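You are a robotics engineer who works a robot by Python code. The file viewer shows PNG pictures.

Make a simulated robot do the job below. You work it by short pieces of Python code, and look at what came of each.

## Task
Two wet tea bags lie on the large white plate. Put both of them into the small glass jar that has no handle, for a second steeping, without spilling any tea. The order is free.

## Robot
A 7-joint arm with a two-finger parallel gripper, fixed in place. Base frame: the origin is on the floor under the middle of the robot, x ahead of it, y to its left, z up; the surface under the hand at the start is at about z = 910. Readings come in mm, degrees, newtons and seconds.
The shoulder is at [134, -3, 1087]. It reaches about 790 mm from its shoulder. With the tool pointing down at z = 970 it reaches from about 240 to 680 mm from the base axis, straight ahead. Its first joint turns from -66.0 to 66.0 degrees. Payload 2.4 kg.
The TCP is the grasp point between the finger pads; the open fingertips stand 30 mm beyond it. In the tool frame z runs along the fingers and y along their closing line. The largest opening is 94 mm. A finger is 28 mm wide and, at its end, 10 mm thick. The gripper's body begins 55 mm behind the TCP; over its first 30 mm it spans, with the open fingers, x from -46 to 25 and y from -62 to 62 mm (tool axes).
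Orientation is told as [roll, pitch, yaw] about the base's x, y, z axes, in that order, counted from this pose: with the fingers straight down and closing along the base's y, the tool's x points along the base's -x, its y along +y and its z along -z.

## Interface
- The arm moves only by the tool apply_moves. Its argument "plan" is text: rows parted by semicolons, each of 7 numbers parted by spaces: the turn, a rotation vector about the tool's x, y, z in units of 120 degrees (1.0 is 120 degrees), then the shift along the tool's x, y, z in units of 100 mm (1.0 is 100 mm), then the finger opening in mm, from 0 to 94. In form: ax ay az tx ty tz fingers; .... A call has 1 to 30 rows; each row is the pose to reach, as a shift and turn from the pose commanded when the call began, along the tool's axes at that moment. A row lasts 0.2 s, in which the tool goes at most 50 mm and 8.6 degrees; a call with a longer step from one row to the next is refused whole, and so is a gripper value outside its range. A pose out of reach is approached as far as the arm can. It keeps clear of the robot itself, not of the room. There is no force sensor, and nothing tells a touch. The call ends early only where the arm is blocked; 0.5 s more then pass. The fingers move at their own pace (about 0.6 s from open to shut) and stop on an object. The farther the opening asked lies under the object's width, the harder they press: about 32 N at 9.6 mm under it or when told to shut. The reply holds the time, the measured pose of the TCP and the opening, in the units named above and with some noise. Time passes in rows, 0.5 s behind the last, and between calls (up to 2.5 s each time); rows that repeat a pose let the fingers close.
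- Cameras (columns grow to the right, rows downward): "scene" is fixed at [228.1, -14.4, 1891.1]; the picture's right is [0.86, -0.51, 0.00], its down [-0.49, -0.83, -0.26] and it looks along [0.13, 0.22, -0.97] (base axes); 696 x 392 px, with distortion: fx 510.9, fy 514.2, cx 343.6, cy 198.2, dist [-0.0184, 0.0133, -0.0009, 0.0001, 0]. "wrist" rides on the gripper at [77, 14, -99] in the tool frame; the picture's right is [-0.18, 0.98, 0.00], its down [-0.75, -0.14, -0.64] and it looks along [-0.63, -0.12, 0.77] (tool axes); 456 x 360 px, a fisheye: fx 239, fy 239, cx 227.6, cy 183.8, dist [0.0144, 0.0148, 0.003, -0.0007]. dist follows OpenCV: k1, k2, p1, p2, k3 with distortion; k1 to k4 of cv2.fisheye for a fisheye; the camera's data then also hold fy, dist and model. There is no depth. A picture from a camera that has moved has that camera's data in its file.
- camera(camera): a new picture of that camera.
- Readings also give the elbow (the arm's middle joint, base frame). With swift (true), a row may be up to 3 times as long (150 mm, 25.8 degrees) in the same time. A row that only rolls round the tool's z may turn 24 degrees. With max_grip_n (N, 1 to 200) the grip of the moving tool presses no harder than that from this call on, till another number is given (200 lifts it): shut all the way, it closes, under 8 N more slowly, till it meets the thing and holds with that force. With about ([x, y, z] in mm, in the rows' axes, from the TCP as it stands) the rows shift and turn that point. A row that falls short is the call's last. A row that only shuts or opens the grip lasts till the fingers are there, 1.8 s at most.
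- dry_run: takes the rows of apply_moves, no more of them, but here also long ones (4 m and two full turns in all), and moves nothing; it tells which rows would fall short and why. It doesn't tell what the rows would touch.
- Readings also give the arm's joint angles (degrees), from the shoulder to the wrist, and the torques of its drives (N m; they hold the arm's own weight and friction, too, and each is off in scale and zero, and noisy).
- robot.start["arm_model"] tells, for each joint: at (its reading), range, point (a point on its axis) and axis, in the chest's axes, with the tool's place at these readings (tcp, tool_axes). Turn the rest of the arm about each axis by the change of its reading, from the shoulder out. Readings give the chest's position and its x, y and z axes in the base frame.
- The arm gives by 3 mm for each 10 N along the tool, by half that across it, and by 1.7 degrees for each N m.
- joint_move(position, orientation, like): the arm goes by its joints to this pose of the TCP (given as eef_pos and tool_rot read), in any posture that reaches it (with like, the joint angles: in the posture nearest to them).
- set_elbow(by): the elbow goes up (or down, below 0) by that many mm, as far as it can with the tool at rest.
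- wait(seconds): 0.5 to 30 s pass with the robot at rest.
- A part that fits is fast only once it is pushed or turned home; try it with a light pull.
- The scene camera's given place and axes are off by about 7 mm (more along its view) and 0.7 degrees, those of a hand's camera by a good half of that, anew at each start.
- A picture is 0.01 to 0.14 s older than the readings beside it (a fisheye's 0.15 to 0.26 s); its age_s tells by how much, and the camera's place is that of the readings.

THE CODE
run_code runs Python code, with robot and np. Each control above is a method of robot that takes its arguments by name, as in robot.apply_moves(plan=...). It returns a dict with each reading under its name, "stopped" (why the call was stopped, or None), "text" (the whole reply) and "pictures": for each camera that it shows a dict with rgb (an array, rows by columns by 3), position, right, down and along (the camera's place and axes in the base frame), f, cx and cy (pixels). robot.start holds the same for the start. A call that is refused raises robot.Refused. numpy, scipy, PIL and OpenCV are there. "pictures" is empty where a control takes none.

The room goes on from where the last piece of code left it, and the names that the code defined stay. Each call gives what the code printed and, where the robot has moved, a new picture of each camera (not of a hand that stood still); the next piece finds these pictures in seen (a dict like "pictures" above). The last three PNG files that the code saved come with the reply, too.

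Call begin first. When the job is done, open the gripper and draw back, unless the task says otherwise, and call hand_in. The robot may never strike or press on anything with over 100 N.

Request:
begin()

```text
The code runs in /workdir/runs/start0.
time: 0.0
eef_pos: [247.0, 201.0, 1253.8]
tool_rot: [-0.1, -0.1, 0.1]
width: 94.2
joint angles: [1.2, -62.4, -11.9, 98.8, 0.0, 93.0, 61.2]
joint torques: [-0.4, 0.04, -2.99, -3.79, -0.03, -0.01, -0.05]
elbow: [118.5, -33.7, 1406.8]
chest position: [0.3, 0.0, 1120.2]
chest axes: [[1.0, 0.0, 0.0], [0.0, 1.0, 0.0], [0.0, 0.0, 1.0]]
at 0 s; pictures: scene, wrist
```

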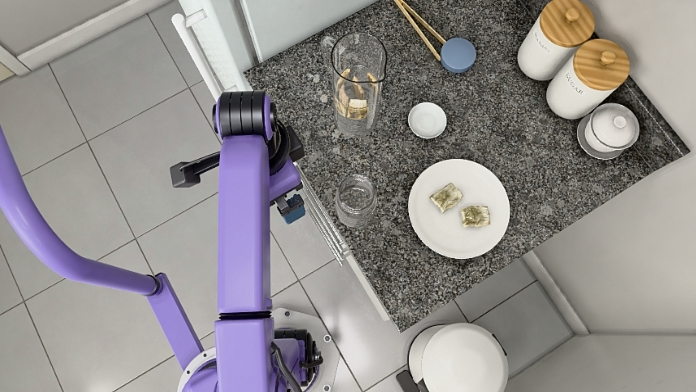

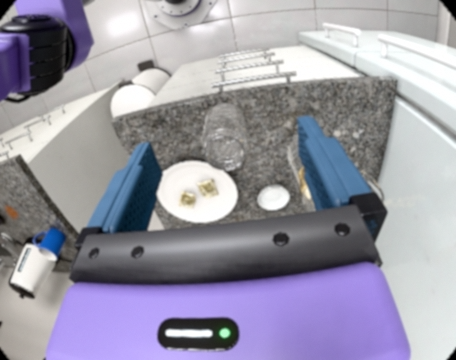

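```python
from PIL import Image
import cv2
print(robot.start.keys())
for k,v in robot.start.items():
    if k not in('pictures','text'): print(k,v)
for c,p in robot.start['pictures'].items():
    print(c,{k:v for k,v in p.items() if k!='rgb'})
s=robot.start['pictures']['scene']['rgb']
Image.fromarray(s[0:300,280:660]).resize((1520,1200),Image.LANCZOS).save('a.png')
w=robot.start['pictures']['wrist']['rgb']
Image.fromarray(w).resize((1368,1080),Image.LANCZOS).save('b.png')
```

```text
dict_keys(['stopped', 'text', 'time', 'eef_pos', 'tool_rot', 'width', 'joint angles', 'joint torques', 'elbow', 'chest position', 'chest axes', 'pictures', 'arm_model'])
stopped None
time 0.0
eef_pos [247.0, 201.0, 1253.8]
tool_rot [-0.1, -0.1, 0.1]
width 94.2
joint angles [1.2, -62.4, -11.9, 98.8, 0.0, 93.0, 61.2]
joint torques [-0.4, 0.04, -2.99, -3.79, -0.03, -0.01, -0.05]
elbow [118.5, -33.7, 1406.8]
chest position [0.3, 0.0, 1120.2]
chest axes [[1.0, 0.0, 0.0], [0.0, 1.0, 0.0], [0.0, 0.0, 1.0]]
arm_model {'at': [1.22, -62.4, -11.87, 98.84, 0.0, 93.03, 61.18], 'range': [[-64.0, 64.0], [-129.0, 129.0], [-84.0, 118.0], [2.0, 147.0], [-164.0, 164.0], [-115.0, 115.0], [-172.0, 172.0]], 'point': [[0.0, 0.0, -113.0], [134.0, -2.9, -33.0], [134.0, -2.9, 0.0], [117.6, -32.6, 290.4], [158.3, 41.4, 321.4], [246.3, 201.3, 331.1], [246.3, 201.3, 268.1]], 'axis': [[0.0, 0.0, -1.0], [0.0, 0.0, -1.0], [-0.8761, 0.4821, 0.0], [-0.8761, 0.4821, 0.0], [0.4814, 0.8749, 0.0529], [-0.8761, 0.4821, 0.0], [0.0001, 0.0001, -1.0]], 'slides': [False, False, False, False, False, False, False], 'tcp': [246.3, 201.3, 133.1], 'tool_axes': [[-1.0, -0.0001, -0.0001], [-0.0001, 1.0, 0.0001], [0.0001, 0.0001, -1.0]]}
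scene {'position': array([ 228.1,  -14.4, 1891.1]), 'right': array([ 0.8589, -0.5121,  0.    ]), 'down': array([-0.4947, -0.8297, -0.2585]), 'along': array([ 0.1324,  0.2221, -0.966 ]), 'f': 510.9, 'cx': 343.6, 'cy': 198.2, 'fy': 514.2, 'dist': array([-0.0184,  0.0133, -0.0009,  0.0001,  0.    ]), 'model': 'radial', 'age_s': 0.047}
wrist {'position': array([ 169.7,  215.9, 1353.2]), 'right': array([ 1.847e-01,  9.828e-01, -6.000e-04]), 'down': array([ 0.7537, -0.1413,  0.6418]), 'along': array([ 0.6307, -0.1191, -0.7668]), 'f': 239.0, 'cx': 227.6, 'cy': 183.8, 'fy': 239.0, 'dist': array([ 0.0144,  0.0148,  0.003 , -0.0007]), 'model': 'fisheye', 'age_s': 0.218}
at 0 s; pictures: a.png, b.png
```

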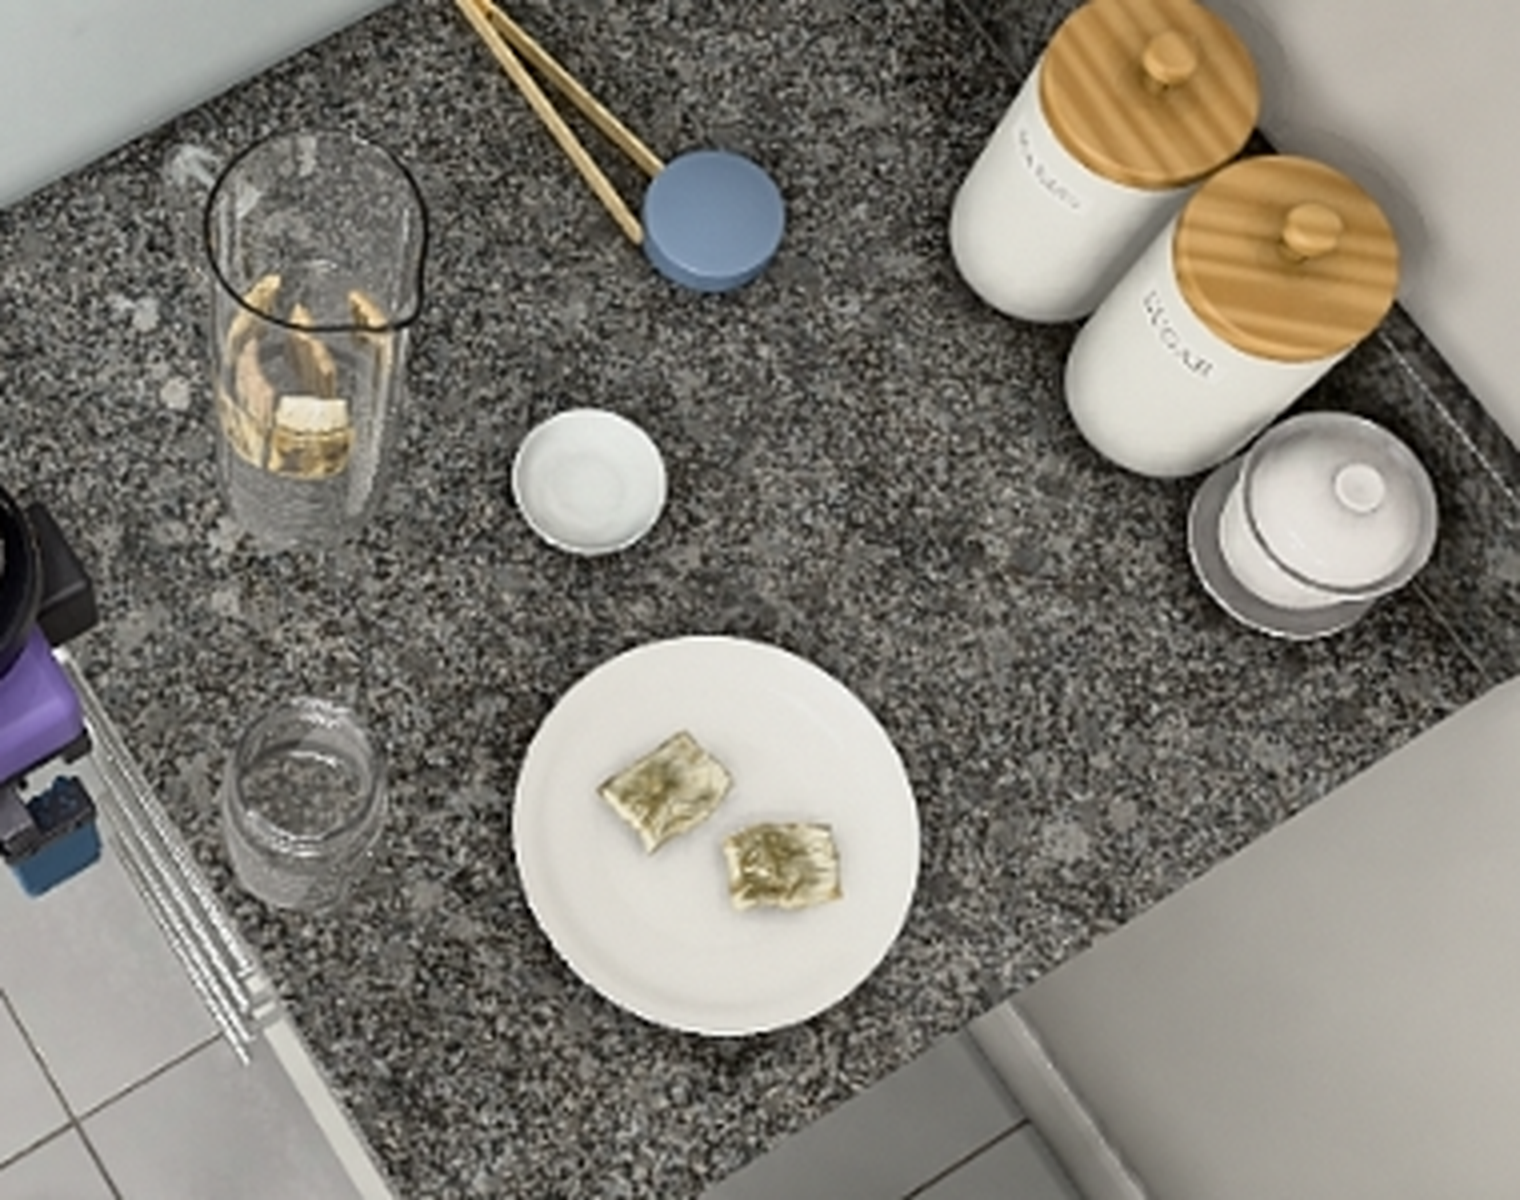

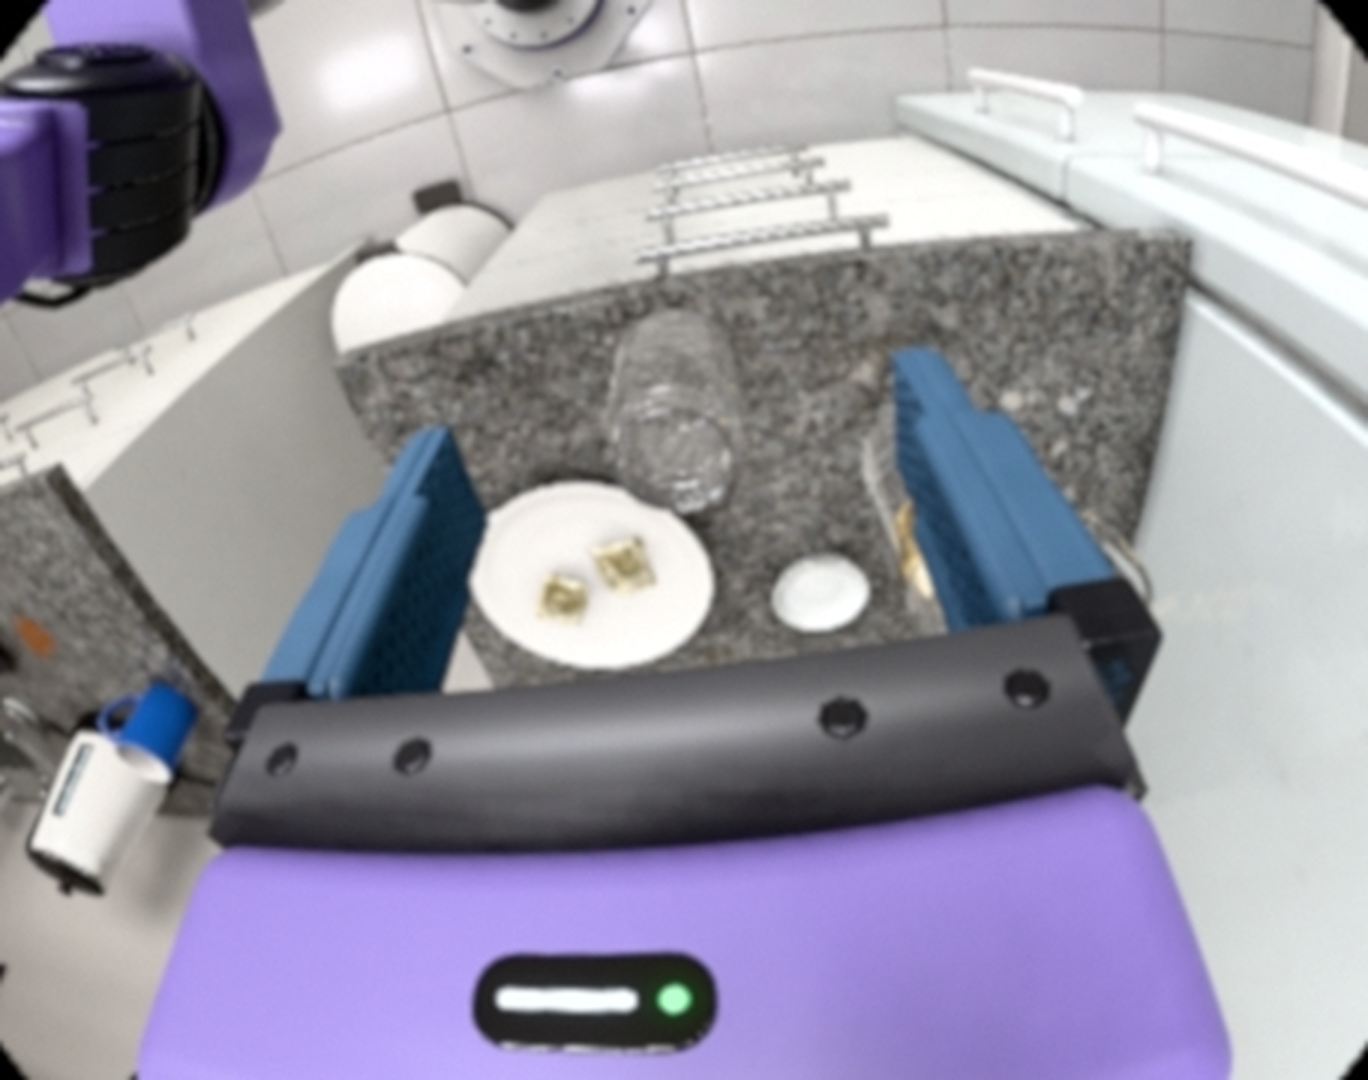

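```python
from scipy.spatial.transform import Rotation as Rot
def ray(p,u,v):
    K=np.array([[p['f'],0,p['cx']],[0,p['fy'],p['cy']],[0,0,1.]])
    pt=np.array([[[u,v]]],float)
    if p['model']=='fisheye': n=cv2.fisheye.undistortPoints(pt,K,np.array(p['dist'],float))[0,0]
    else: n=cv2.undistortPoints(pt,K,np.array(p['dist'],float))[0,0]
    d=n[0]*np.array(p['right'])+n[1]*np.array(p['down'])+np.array(p['along'])
    return np.array(p['position'],float),d/np.linalg.norm(d)
def onz(p,u,v,z):
    o,d=ray(p,u,v); return o+d*(z-o[2])/d[2]
def proj(p,P):
    P=np.atleast_2d(np.array(P,float))-p['position']
    c=np.stack([P@p['right'],P@p['down'],P@p['along']],1)
    K=np.array([[p['f'],0,p['cx']],[0,p['fy'],p['cy']],[0,0,1.]])
    if p['model']=='fisheye':
        r=np.hypot(c[:,0],c[:,1]);th=np.arctan2(r,c[:,2]);k=p['dist']
        td=th*(1+k[0]*th**2+k[1]*th**4+k[2]*th**6+k[3]*th**8)
        return np.stack([p['cx']+p['f']*td*c[:,0]/r,p['cy']+p['fy']*td*c[:,1]/r],1)
    return cv2.projectPoints(c.reshape(-1,1,3),np.zeros(3),np.zeros(3),K,np.array(p['dist'],float))[0][:,0]
def tri(obs):
    A=np.zeros((3,3));b=np.zeros(3);rs=[ray(*o) for o in obs]
    for o,d in rs:
        M=np.eye(3)-np.outer(d,d);A+=M;b+=M@o
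    X=np.linalg.solve(A,b)
    return X,[round(np.linalg.norm(np.cross(X-o,d)),1) for o,d in rs]
np.set_printoptions(precision=1,suppress=True)
S0=robot.start['pictures']['scene'];W0=robot.start['pictures']['wrist']
def sa(x,y): return (280+(x+.5)/4-.5,(y+.5)/4-.5)
def wb(x,y): return ((x+.5)/3-.5,(y+.5)/3-.5)
for n,a,b in [('bag1',(667,790),(623,565)),('bag2',(783,866),(562,597)),('dish',(590,481),(821,594)),('jar top',(308,770),(678,458)),('plate',(716,834),(592,572))]:
    print(n,tri([(S0,*sa(*a)),(W0,*wb(*b))]),onz(S0,*sa(*a),915))
for n,pts in [('bag1',[(598,792),(686,731),(735,782),(652,853)]),('bag2',[(724,838),(831,825),(843,897),(735,910)]),('plate',[(513,830),(920,835),(716,636),(720,1035)]),('pitch base',[(300,500)]),('jar base',[(305,850)])]:
    print(n,[onz(S0,*sa(*q),918) for q in pts])
for z in (1080,1120,1160): print([onz(S0,*sa(*q),z) for q in [(205,230),(428,230),(316,130),(316,330),(410,325)]])
```

```text
bag1 (array([531.8, 102.6, 922.9]), [np.float64(5.1), np.float64(5.1)]) [537.8 107.7 915. ]
bag2 (array([559.8,  42.2, 920. ]), [np.float64(5.3), np.float64(5.3)]) [565.4  46.5 915. ]
dish (array([588.9, 256.9, 926.1]), [np.float64(4.4), np.float64(4.4)]) [595.  264.5 915. ]
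jar top (array([ 368.5,  177.6, 1036.7]), [np.float64(2.7), np.float64(2.7)]) [390.4 207.4 915. ]
plate (array([543. ,  72.8, 913.1]), [np.float64(5.4), np.float64(5.4)]) [546.1  76.7 915. ]
bag1 [array([507. , 123.9, 918. ]), array([561.8, 127.6, 918. ]), array([568. ,  93.4, 918. ]), array([512.9,  84.6, 918. ])]
bag2 [array([547.4,  72.8, 918. ]), array([596.3,  51.2, 918. ]), array([580.7,  18.6, 918. ]), array([531.9,  40.3, 918. ])]
plate [array([460.6, 129.2, 918. ]), array([631.1,  24.5, 918. ]), array([602.5, 161. , 918. ]), array([491.5,  -6.2, 918. ])]
pitch base [array([460.3, 331. , 918. ])]
jar base [array([367.8, 172.9, 918. ])]
[array([ 451.7,  404.9, 1080. ]), array([ 536.8,  354.2, 1080. ]), array([ 520. ,  422.4, 1080. ]), array([ 468.8,  338. , 1080. ]), array([ 505.4,  319. , 1080. ])]
[array([ 440.7,  384.2, 1120. ]), array([ 521.5,  336. , 1120. ]), array([ 505.6,  400.9, 1120. ]), array([ 457. ,  320.7, 1120. ]), array([ 491.8,  302.6, 1120. ])]
[array([ 429.7,  363.5, 1160. ]), array([ 506.3,  317.8, 1160. ]), array([ 491.2,  379.3, 1160. ]), array([ 445.1,  303.3, 1160. ]), array([ 478.1,  286.1, 1160. ])]
at 0 s; pictures: none, as the robot has not moved
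```

```python
R0=np.diag([-1.,1,-1])
def RM(rpy): return Rot.from_euler('xyz',rpy,degrees=True).as_matrix()@R0
def RPY(R): return Rot.from_matrix(R@R0.T).as_euler('xyz',degrees=True)
cmd={'p':np.array([247.,201,1253.8]),'R':RM([0,0,0]),'g':94.}
last={}
def rows_to(p,R,g,step=25,astep=6,hold=0):
    p=np.array(p,float)
    dp=cmd['R'].T@(p-cmd['p']); rv=Rot.from_matrix(cmd['R'].T@R).as_rotvec(degrees=True)
    n=int(max(1,np.ceil(np.linalg.norm(dp)/step),np.ceil(np.linalg.norm(rv)/astep)))
    return dp,rv,n
def fmt(rv,dp,g): return ' '.join('%.5f'%x for x in [*(np.array(rv)/120),*(np.array(dp)/100)])+' %.1f'%g
def show(r):
    print({k:r[k] for k in('time','eef_pos','tool_rot','width','joint angles','elbow','stopped') if k in r})
def go(p=None,R=None,g=None,step=25,astep=6,hold=0,quiet=False,**kw):
    p=cmd['p'].copy() if p is None else np.array(p,float)
    R=cmd['R'] if R is None else (RM(R) if np.shape(R)==(3,) else R)
    g=cmd['g'] if g is None else g
    while True:
        dp,rv,n=rows_to(p,R,g,step,astep)
        m=min(n,30-hold)
        fr=[(i+1)/n for i in range(m)]
        if m==n and n>=4:
            pass
        rows=[fmt(rv*f,dp*f,g) for f in fr]+[fmt(rv*fr[-1],dp*fr[-1],g)]*hold
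        r=robot.apply_moves(plan='; '.join(rows),**kw)
        cmd['p']=cmd['p']+cmd['R']@dp*fr[-1]; cmd['R']=cmd['R']@Rot.from_rotvec(rv*fr[-1],degrees=True).as_matrix(); cmd['g']=g
        last['r']=r
        if r['stopped']:
            print('STOPPED',r['text']); cmd['p']=np.array(r['eef_pos'],float);cmd['R']=RM(r['tool_rot']);break
        if m==n: break
    if not quiet: show(r); print('cmd',cmd['p'],RPY(cmd['R']))
    return r
def dry(p,R,g=94):
    R=RM(R) if np.shape(R)==(3,) else R
    dp,rv,n=rows_to(p,R,g)
    return robot.dry_run(plan=fmt(rv,dp,g))['text']
def snap(c='wrist'):
    return robot.camera(camera=c)['pictures'][c]
def save(p,name,box=None,k=3):
    im=Image.fromarray(p['rgb'])
    if box: im=im.crop(box)
    im.resize((im.width*k,im.height*k),Image.BICUBIC).save(name)
print(dry([400,150,1170],[0,0,0]))
r=go([400,150,1170],[0,0,0])
print(r['text'])
W1=snap();save(W1,'a.png')
```

```text
every row is in reach
{'time': 4.7, 'eef_pos': [397.7, 149.8, 1167.5], 'tool_rot': [-0.1, -0.1, 0.1], 'width': 94.2, 'joint angles': [14.7, -49.2, 6.2, 98.1, 0.0, 75.7, 34.6], 'elbow': [175.1, -1.5, 1407.9], 'stopped': None}
cmd [ 400.  150. 1170.] [0. 0. 0.]
time: 4.7
eef_pos: [397.7, 149.8, 1167.5]
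tool_rot: [-0.1, -0.1, 0.1]
width: 94.2
joint angles: [14.7, -49.2, 6.2, 98.1, 0.0, 75.7, 34.6]
joint torques: [-0.79, -0.33, -5.73, -3.49, -0.12, -0.09, 0.0]
elbow: [175.1, -1.5, 1407.9]
joints allow a turn about the tool's z of: [140.0, -210.0]
chest position: [0.3, 0.0, 1120.2]
chest axes: [[1.0, 0.0, 0.0], [0.0, 1.0, 0.0], [0.0, 0.0, 1.0]]
at 5 s; pictures: scene, wrist, a.png
```

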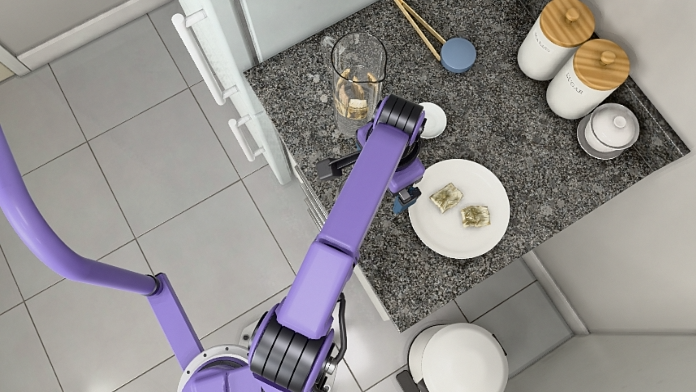

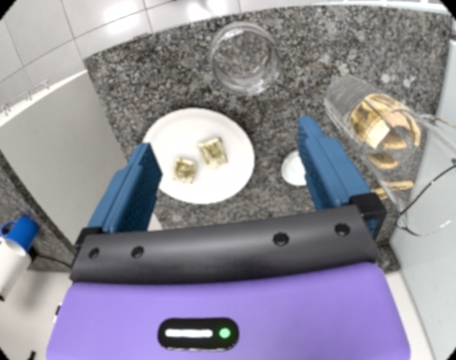

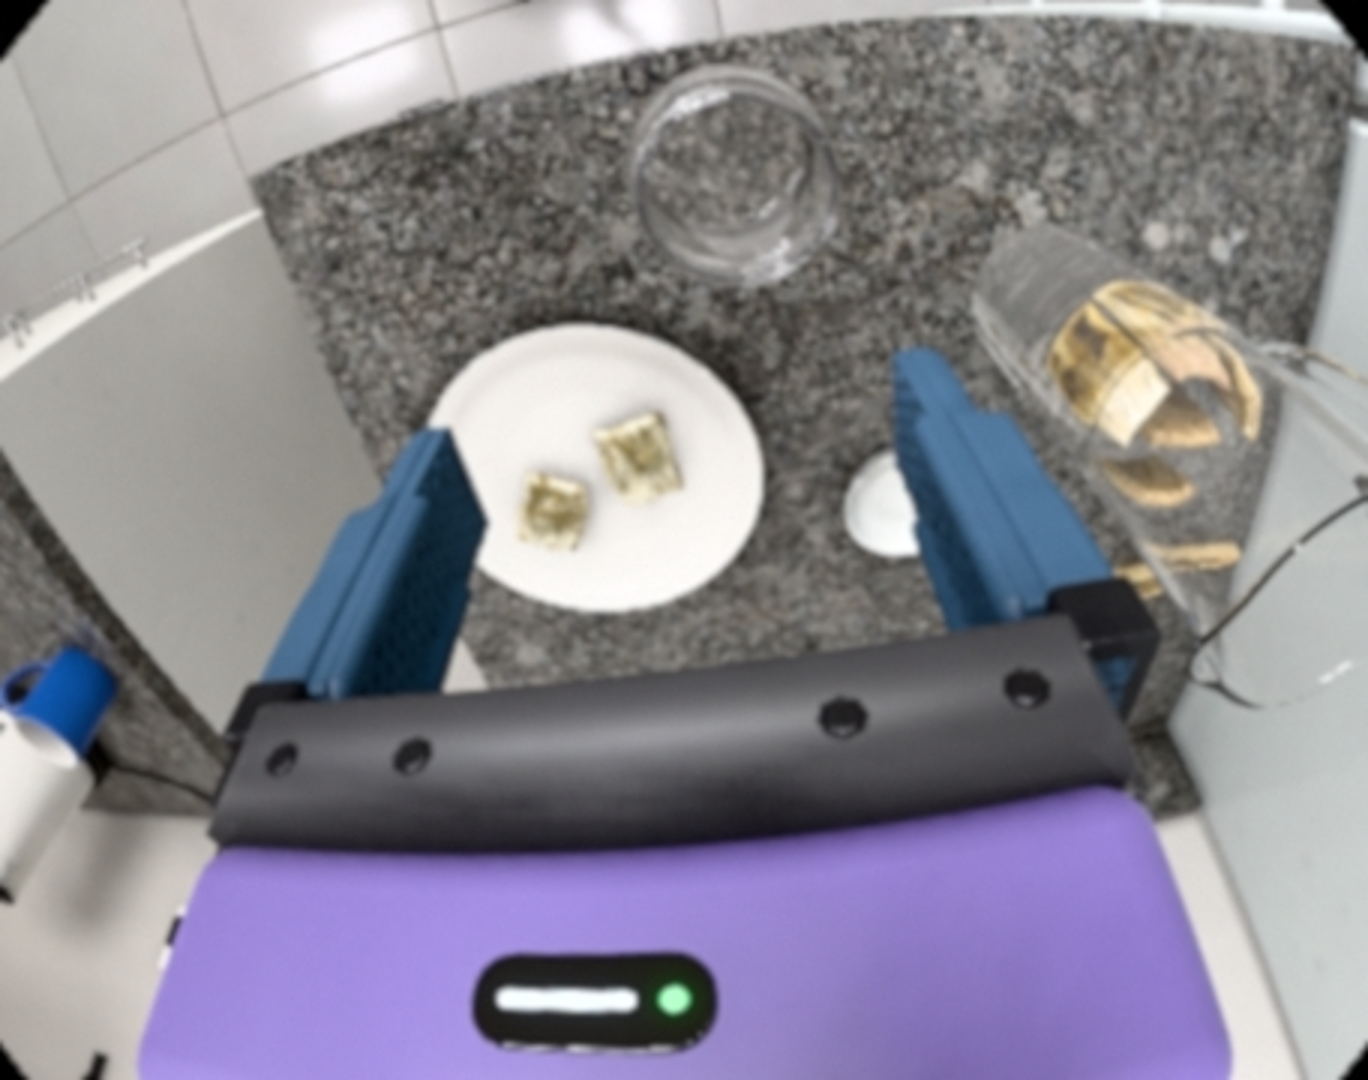

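```python
r=go([345,165,1115],[0,0,0],hold=2)
W2=snap();save(W2,'a.png',(120,20,360,240),5)
r=go([305,170,1115],[0,0,0],hold=2)
W3=snap();save(W3,'b.png',(120,20,360,240),5)
print(W2['position'],W3['position'])
```

```text
{'time': 8.5, 'eef_pos': [342.2, 164.7, 1113.9], 'tool_rot': [-0.1, -0.2, 0.1], 'width': 94.2, 'joint angles': [12.7, -55.4, 1.9, 114.9, -0.1, 63.1, 42.7], 'elbow': [159.3, -3.5, 1409.9], 'stopped': None}
cmd [ 345.  165. 1115.] [0. 0. 0.]
{'time': 10.2, 'eef_pos': [302.9, 170.5, 1115.0], 'tool_rot': [-0.1, -0.1, 0.1], 'width': 94.2, 'joint angles': [10.2, -58.9, -3.7, 120.9, 0.0, 62.7, 48.7], 'elbow': [139.4, -16.7, 1411.2], 'stopped': None}
cmd [ 305.  170. 1115.] [0. 0. 0.]
[ 266.1  179.9 1214.4] [ 226.1  185.2 1214.4]
at 10 s; pictures: scene, wrist, a.png, b.png
```

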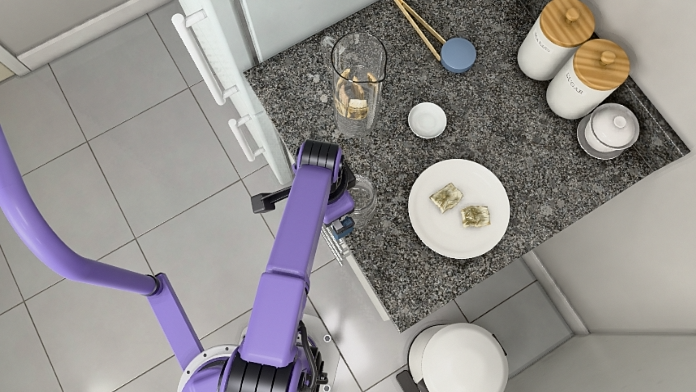

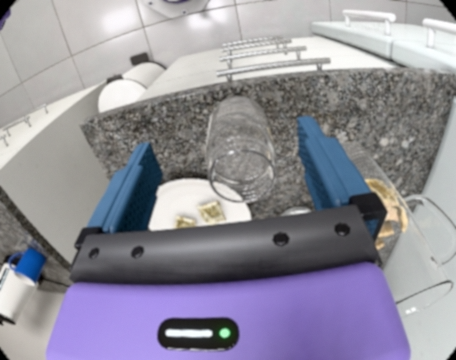

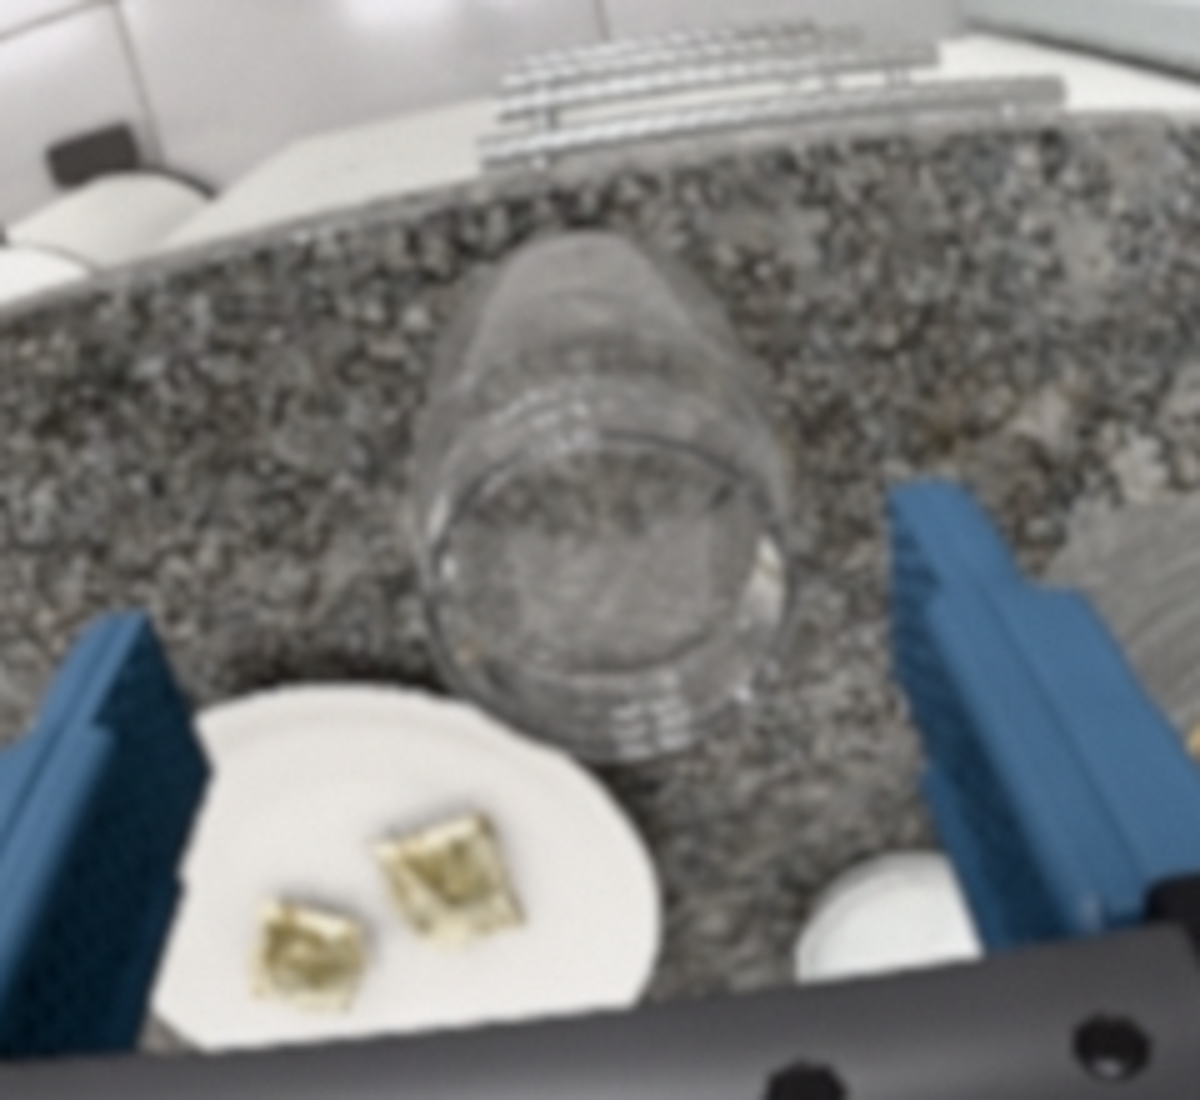

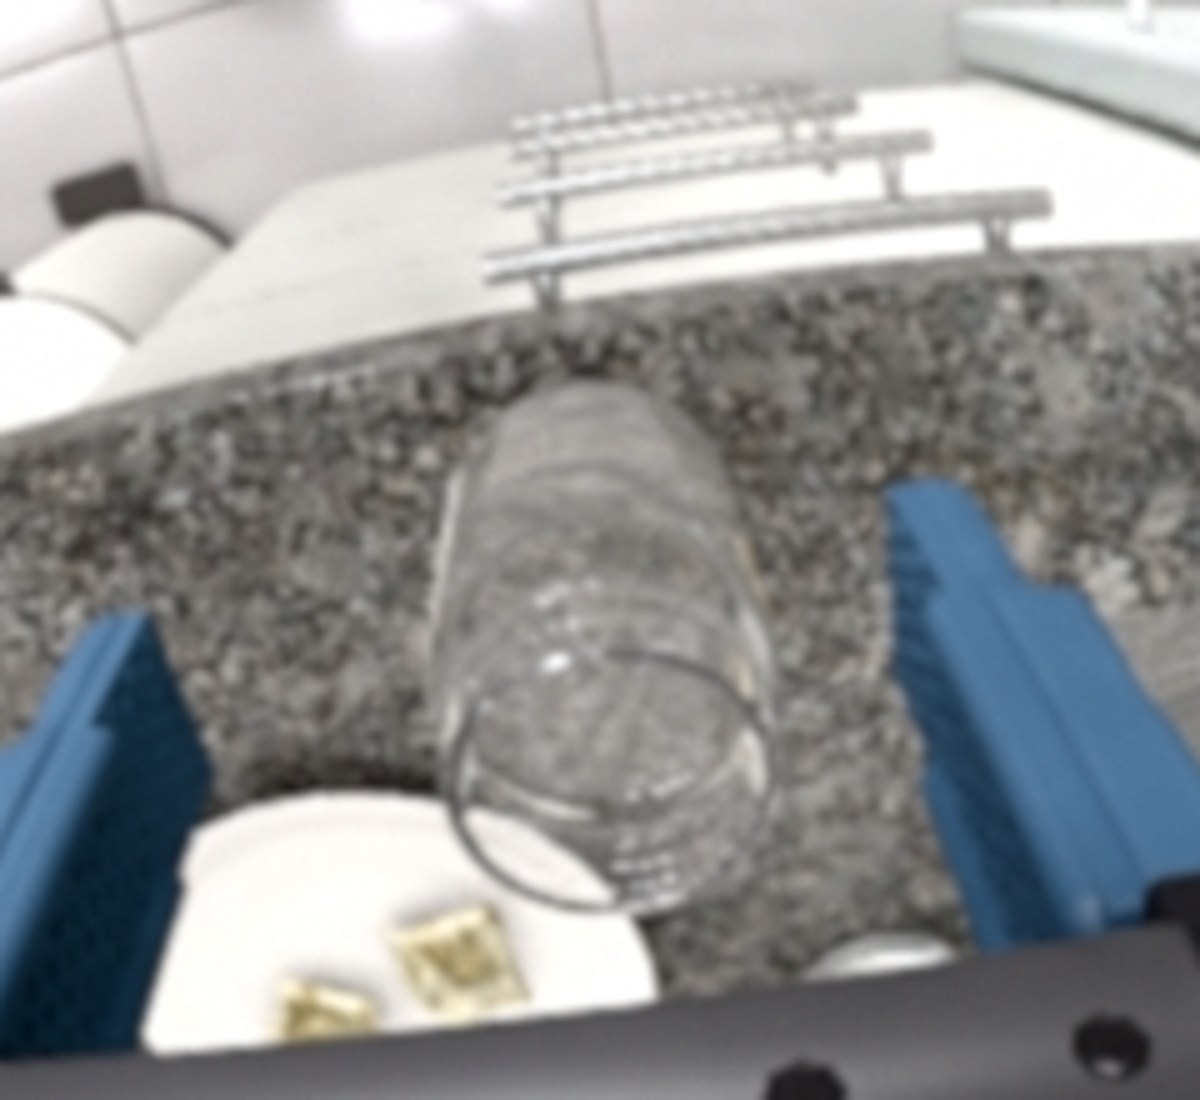

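```python
from scipy.optimize import least_squares
def cb(x,y,box=(120,20),k=5): return (box[0]+(x+.5)/k-.5,box[1]+(y+.5)/k-.5)
rim=[(W3,[cb(*q) for q in [(620,652),(700,670),(755,715),(775,770),(755,835),(700,890),(600,910),(520,888),(470,845),(450,790),(465,725)]]),
     (W2,[cb(*q) for q in [(610,438),(690,450),(750,490),(793,590),(775,660),(700,742),(620,762),(520,735),(450,660),(432,600),(450,530),(520,462)]])]
def res(x):
    o=[]
    for p,pts in rim:
        for u,v in pts:
            P=onz(p,u,v,x[2]);o.append(np.hypot(P[0]-x[0],P[1]-x[1])-x[3])
    return o
f=least_squares(res,[365,175,1037,28]);print(f.x,np.array(f.fun))
def circ(c,r,n=60):
    t=np.linspace(0,2*np.pi,n);return np.stack([c[0]+r*np.cos(t),c[1]+r*np.sin(t),c[2]+0*t],1)
def overlay(p,name,lines,box=None,k=3):
    im=Image.fromarray(p['rgb'])
    box=box or (0,0,im.width,im.height)
    im=im.crop(box);im=np.array(im.resize((im.width*k,im.height*k),Image.BICUBIC))
    for L in lines:
        for u,v in proj(p,L):
            cv2.circle(im,(int((u-box[0]+.5)*k),int((v-box[1]+.5)*k)),2,(255,0,0),-1)
    Image.fromarray(im).save(name)
jar=f.x.copy()
overlay(W1,'a.png',[circ(jar,jar[3],24)],(170,0,320,130),6)
overlay(S0,'b.png',[circ(jar,jar[3],24)],(320,160,400,240),10)
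go([330,150,1130])
r=go([480,80,1130],[0,0,0],hold=1)
r=go([500,75,1030],[0,0,0],hold=2)
W4=snap();save(W4,'c.png',(110,20,350,240),5)
```

```text
[ 371.   173.3 1032.6   32. ] [ 0.  -0.3 -0.6 -0.7 -1.2  0.3  0.  -0.2 -0.1  0.3  0.9  0.4  0.7  0.4
 -0.  -0.4  1.5  1.4 -0.5 -1.5 -0.5 -0.1  0.3]
{'time': 12.0, 'eef_pos': [328.4, 150.6, 1129.5], 'tool_rot': [0.0, -0.1, 0.1], 'width': 94.2, 'joint angles': [13.4, -55.9, -3.0, 116.9, 0.1, 66.1, 42.4], 'elbow': [138.6, -24.5, 1413.7], 'stopped': None}
cmd [ 330.  150. 1130.] [0. 0. 0.]
{'time': 13.8, 'eef_pos': [480.9, 80.0, 1129.9], 'tool_rot': [-0.1, 0.0, 0.1], 'width': 94.2, 'joint angles': [20.0, -39.4, 17.7, 91.1, 0.1, 71.2, 19.3], 'elbow': [230.3, -10.6, 1389.1], 'stopped': None}
cmd [ 480.   80. 1130.] [0. 0. 0.]
{'time': 15.3, 'eef_pos': [498.8, 75.2, 1029.4], 'tool_rot': [-0.1, -0.1, 0.1], 'width': 94.2, 'joint angles': [24.0, -42.9, 29.0, 96.5, 0.0, 54.5, 18.9], 'elbow': [279.4, -2.2, 1360.0], 'stopped': None}
cmd [ 500.   75. 1030.] [0. 0. 0.]
at 15 s; pictures: scene, wrist, a.png, b.png, c.png
```

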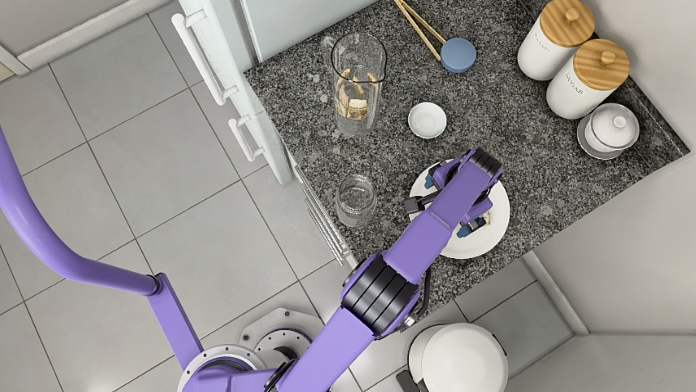

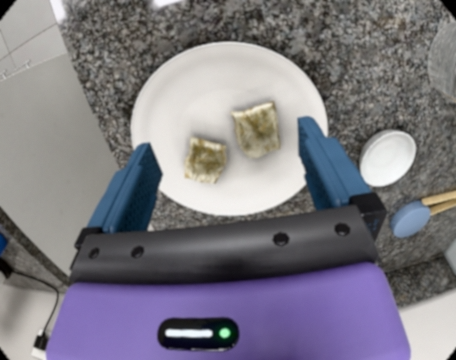

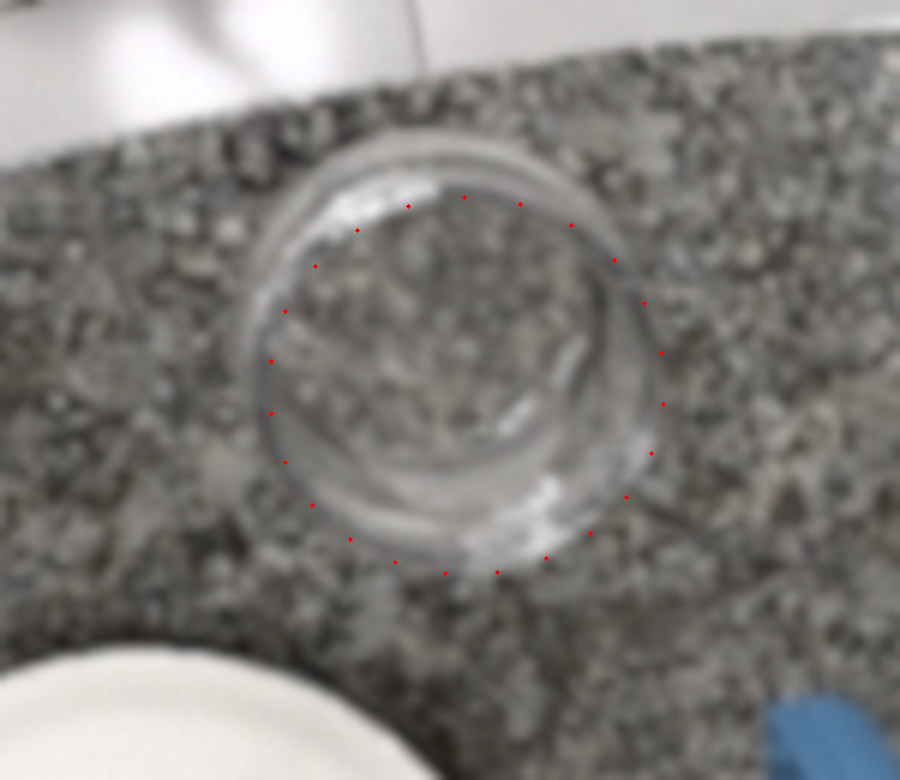

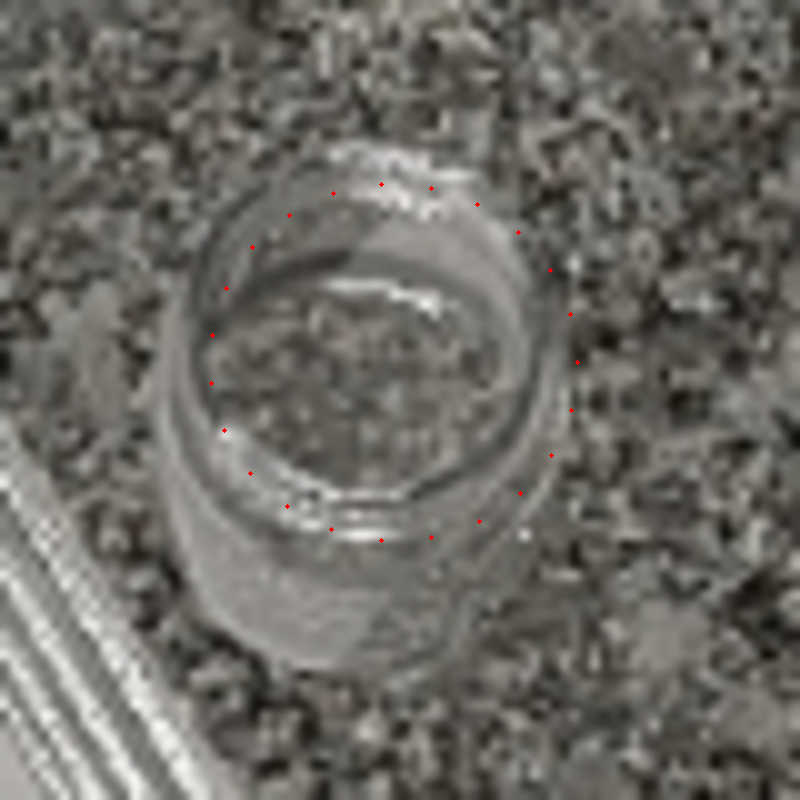

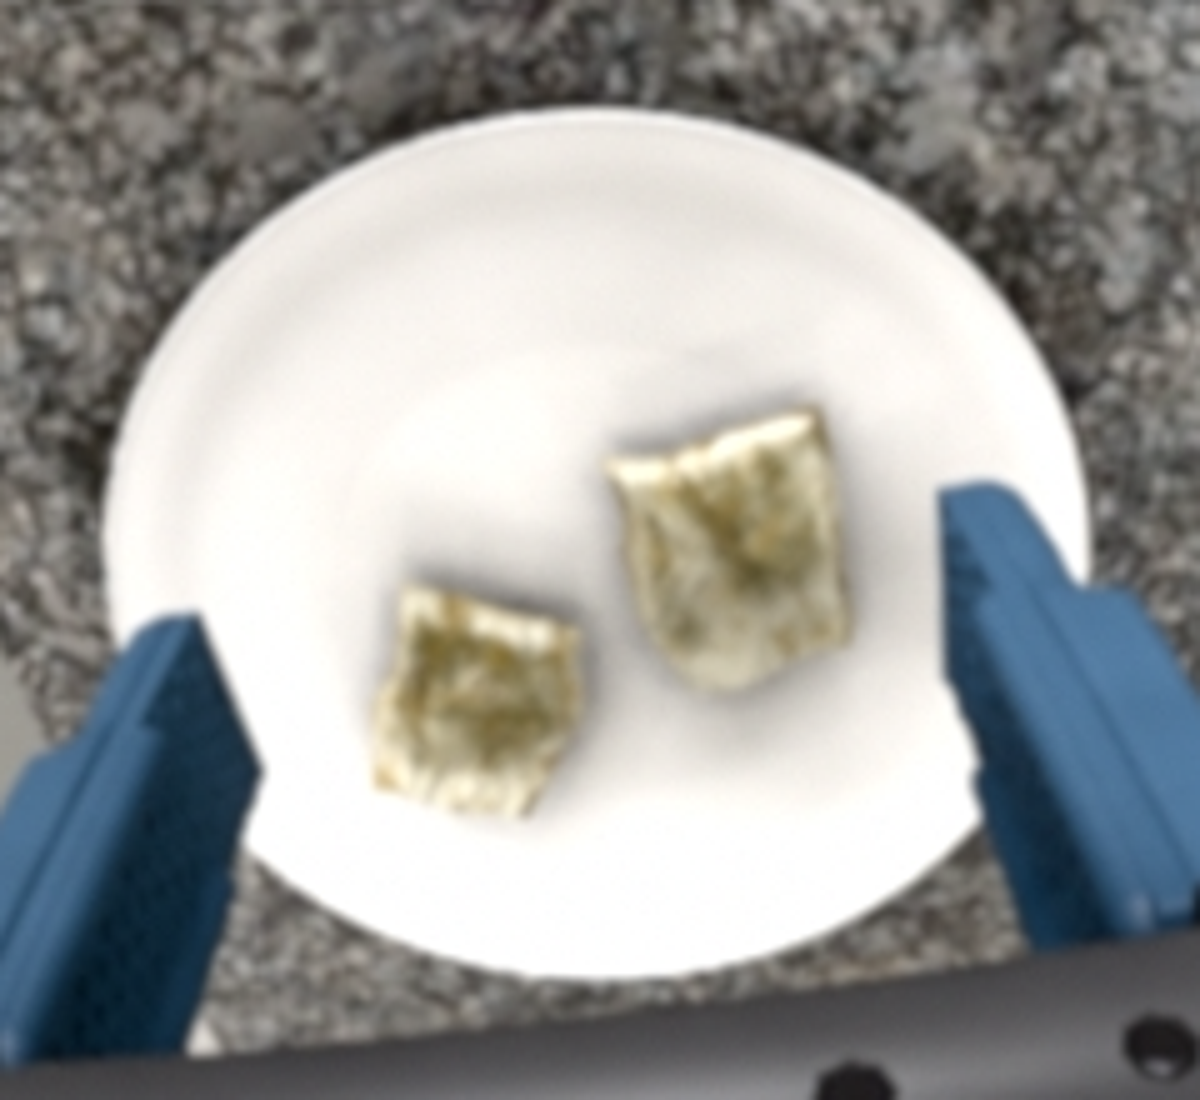

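```python
views=[W1,W2,W3,W4]
poses=[]
def look(p,R,name=None,box=(110,20,350,240),k=5,**kw):
    r=go(p,R,hold=2,**kw); w=snap(); views.append(w)
    if name: save(w,name,box,k)
    return w
W5=look([535,75,1010],[0,0,-45],'a.png')
W6=look([545,90,1010],[0,0,-100],'b.png')
W7=look([530,50,1010],[0,0,45],'c.png')
```

```text
{'time': 17.4, 'eef_pos': [533.9, 75.3, 1010.3], 'tool_rot': [0.0, -0.2, -45.1], 'width': 94.2, 'joint angles': [17.7, -33.7, 35.2, 90.4, -0.3, 54.4, 61.4], 'elbow': [309.3, 12.1, 1344.3], 'stopped': None}
cmd [ 535.   75. 1010.] [  0.   0. -45.]
{'time': 19.9, 'eef_pos': [543.2, 90.4, 1009.3], 'tool_rot': [-0.1, 0.1, -100.0], 'width': 94.2, 'joint angles': [9.8, -25.1, 35.8, 89.4, 0.1, 54.7, 115.2], 'elbow': [316.1, 25.7, 1341.1], 'stopped': None}
cmd [ 545.   90. 1010.] [   0.    0. -100.]
{'time': 25.4, 'eef_pos': [529.9, 49.6, 1009.9], 'tool_rot': [0.1, 0.0, 44.8], 'width': 94.2, 'joint angles': [29.4, -45.0, 36.2, 88.6, 0.1, 55.3, -29.3], 'elbow': [302.7, -14.0, 1340.1], 'stopped': None}
cmd [ 530.   50. 1010.] [ 0.  0. 45.]
at 25 s; pictures: scene, wrist, a.png, b.png, c.png
```

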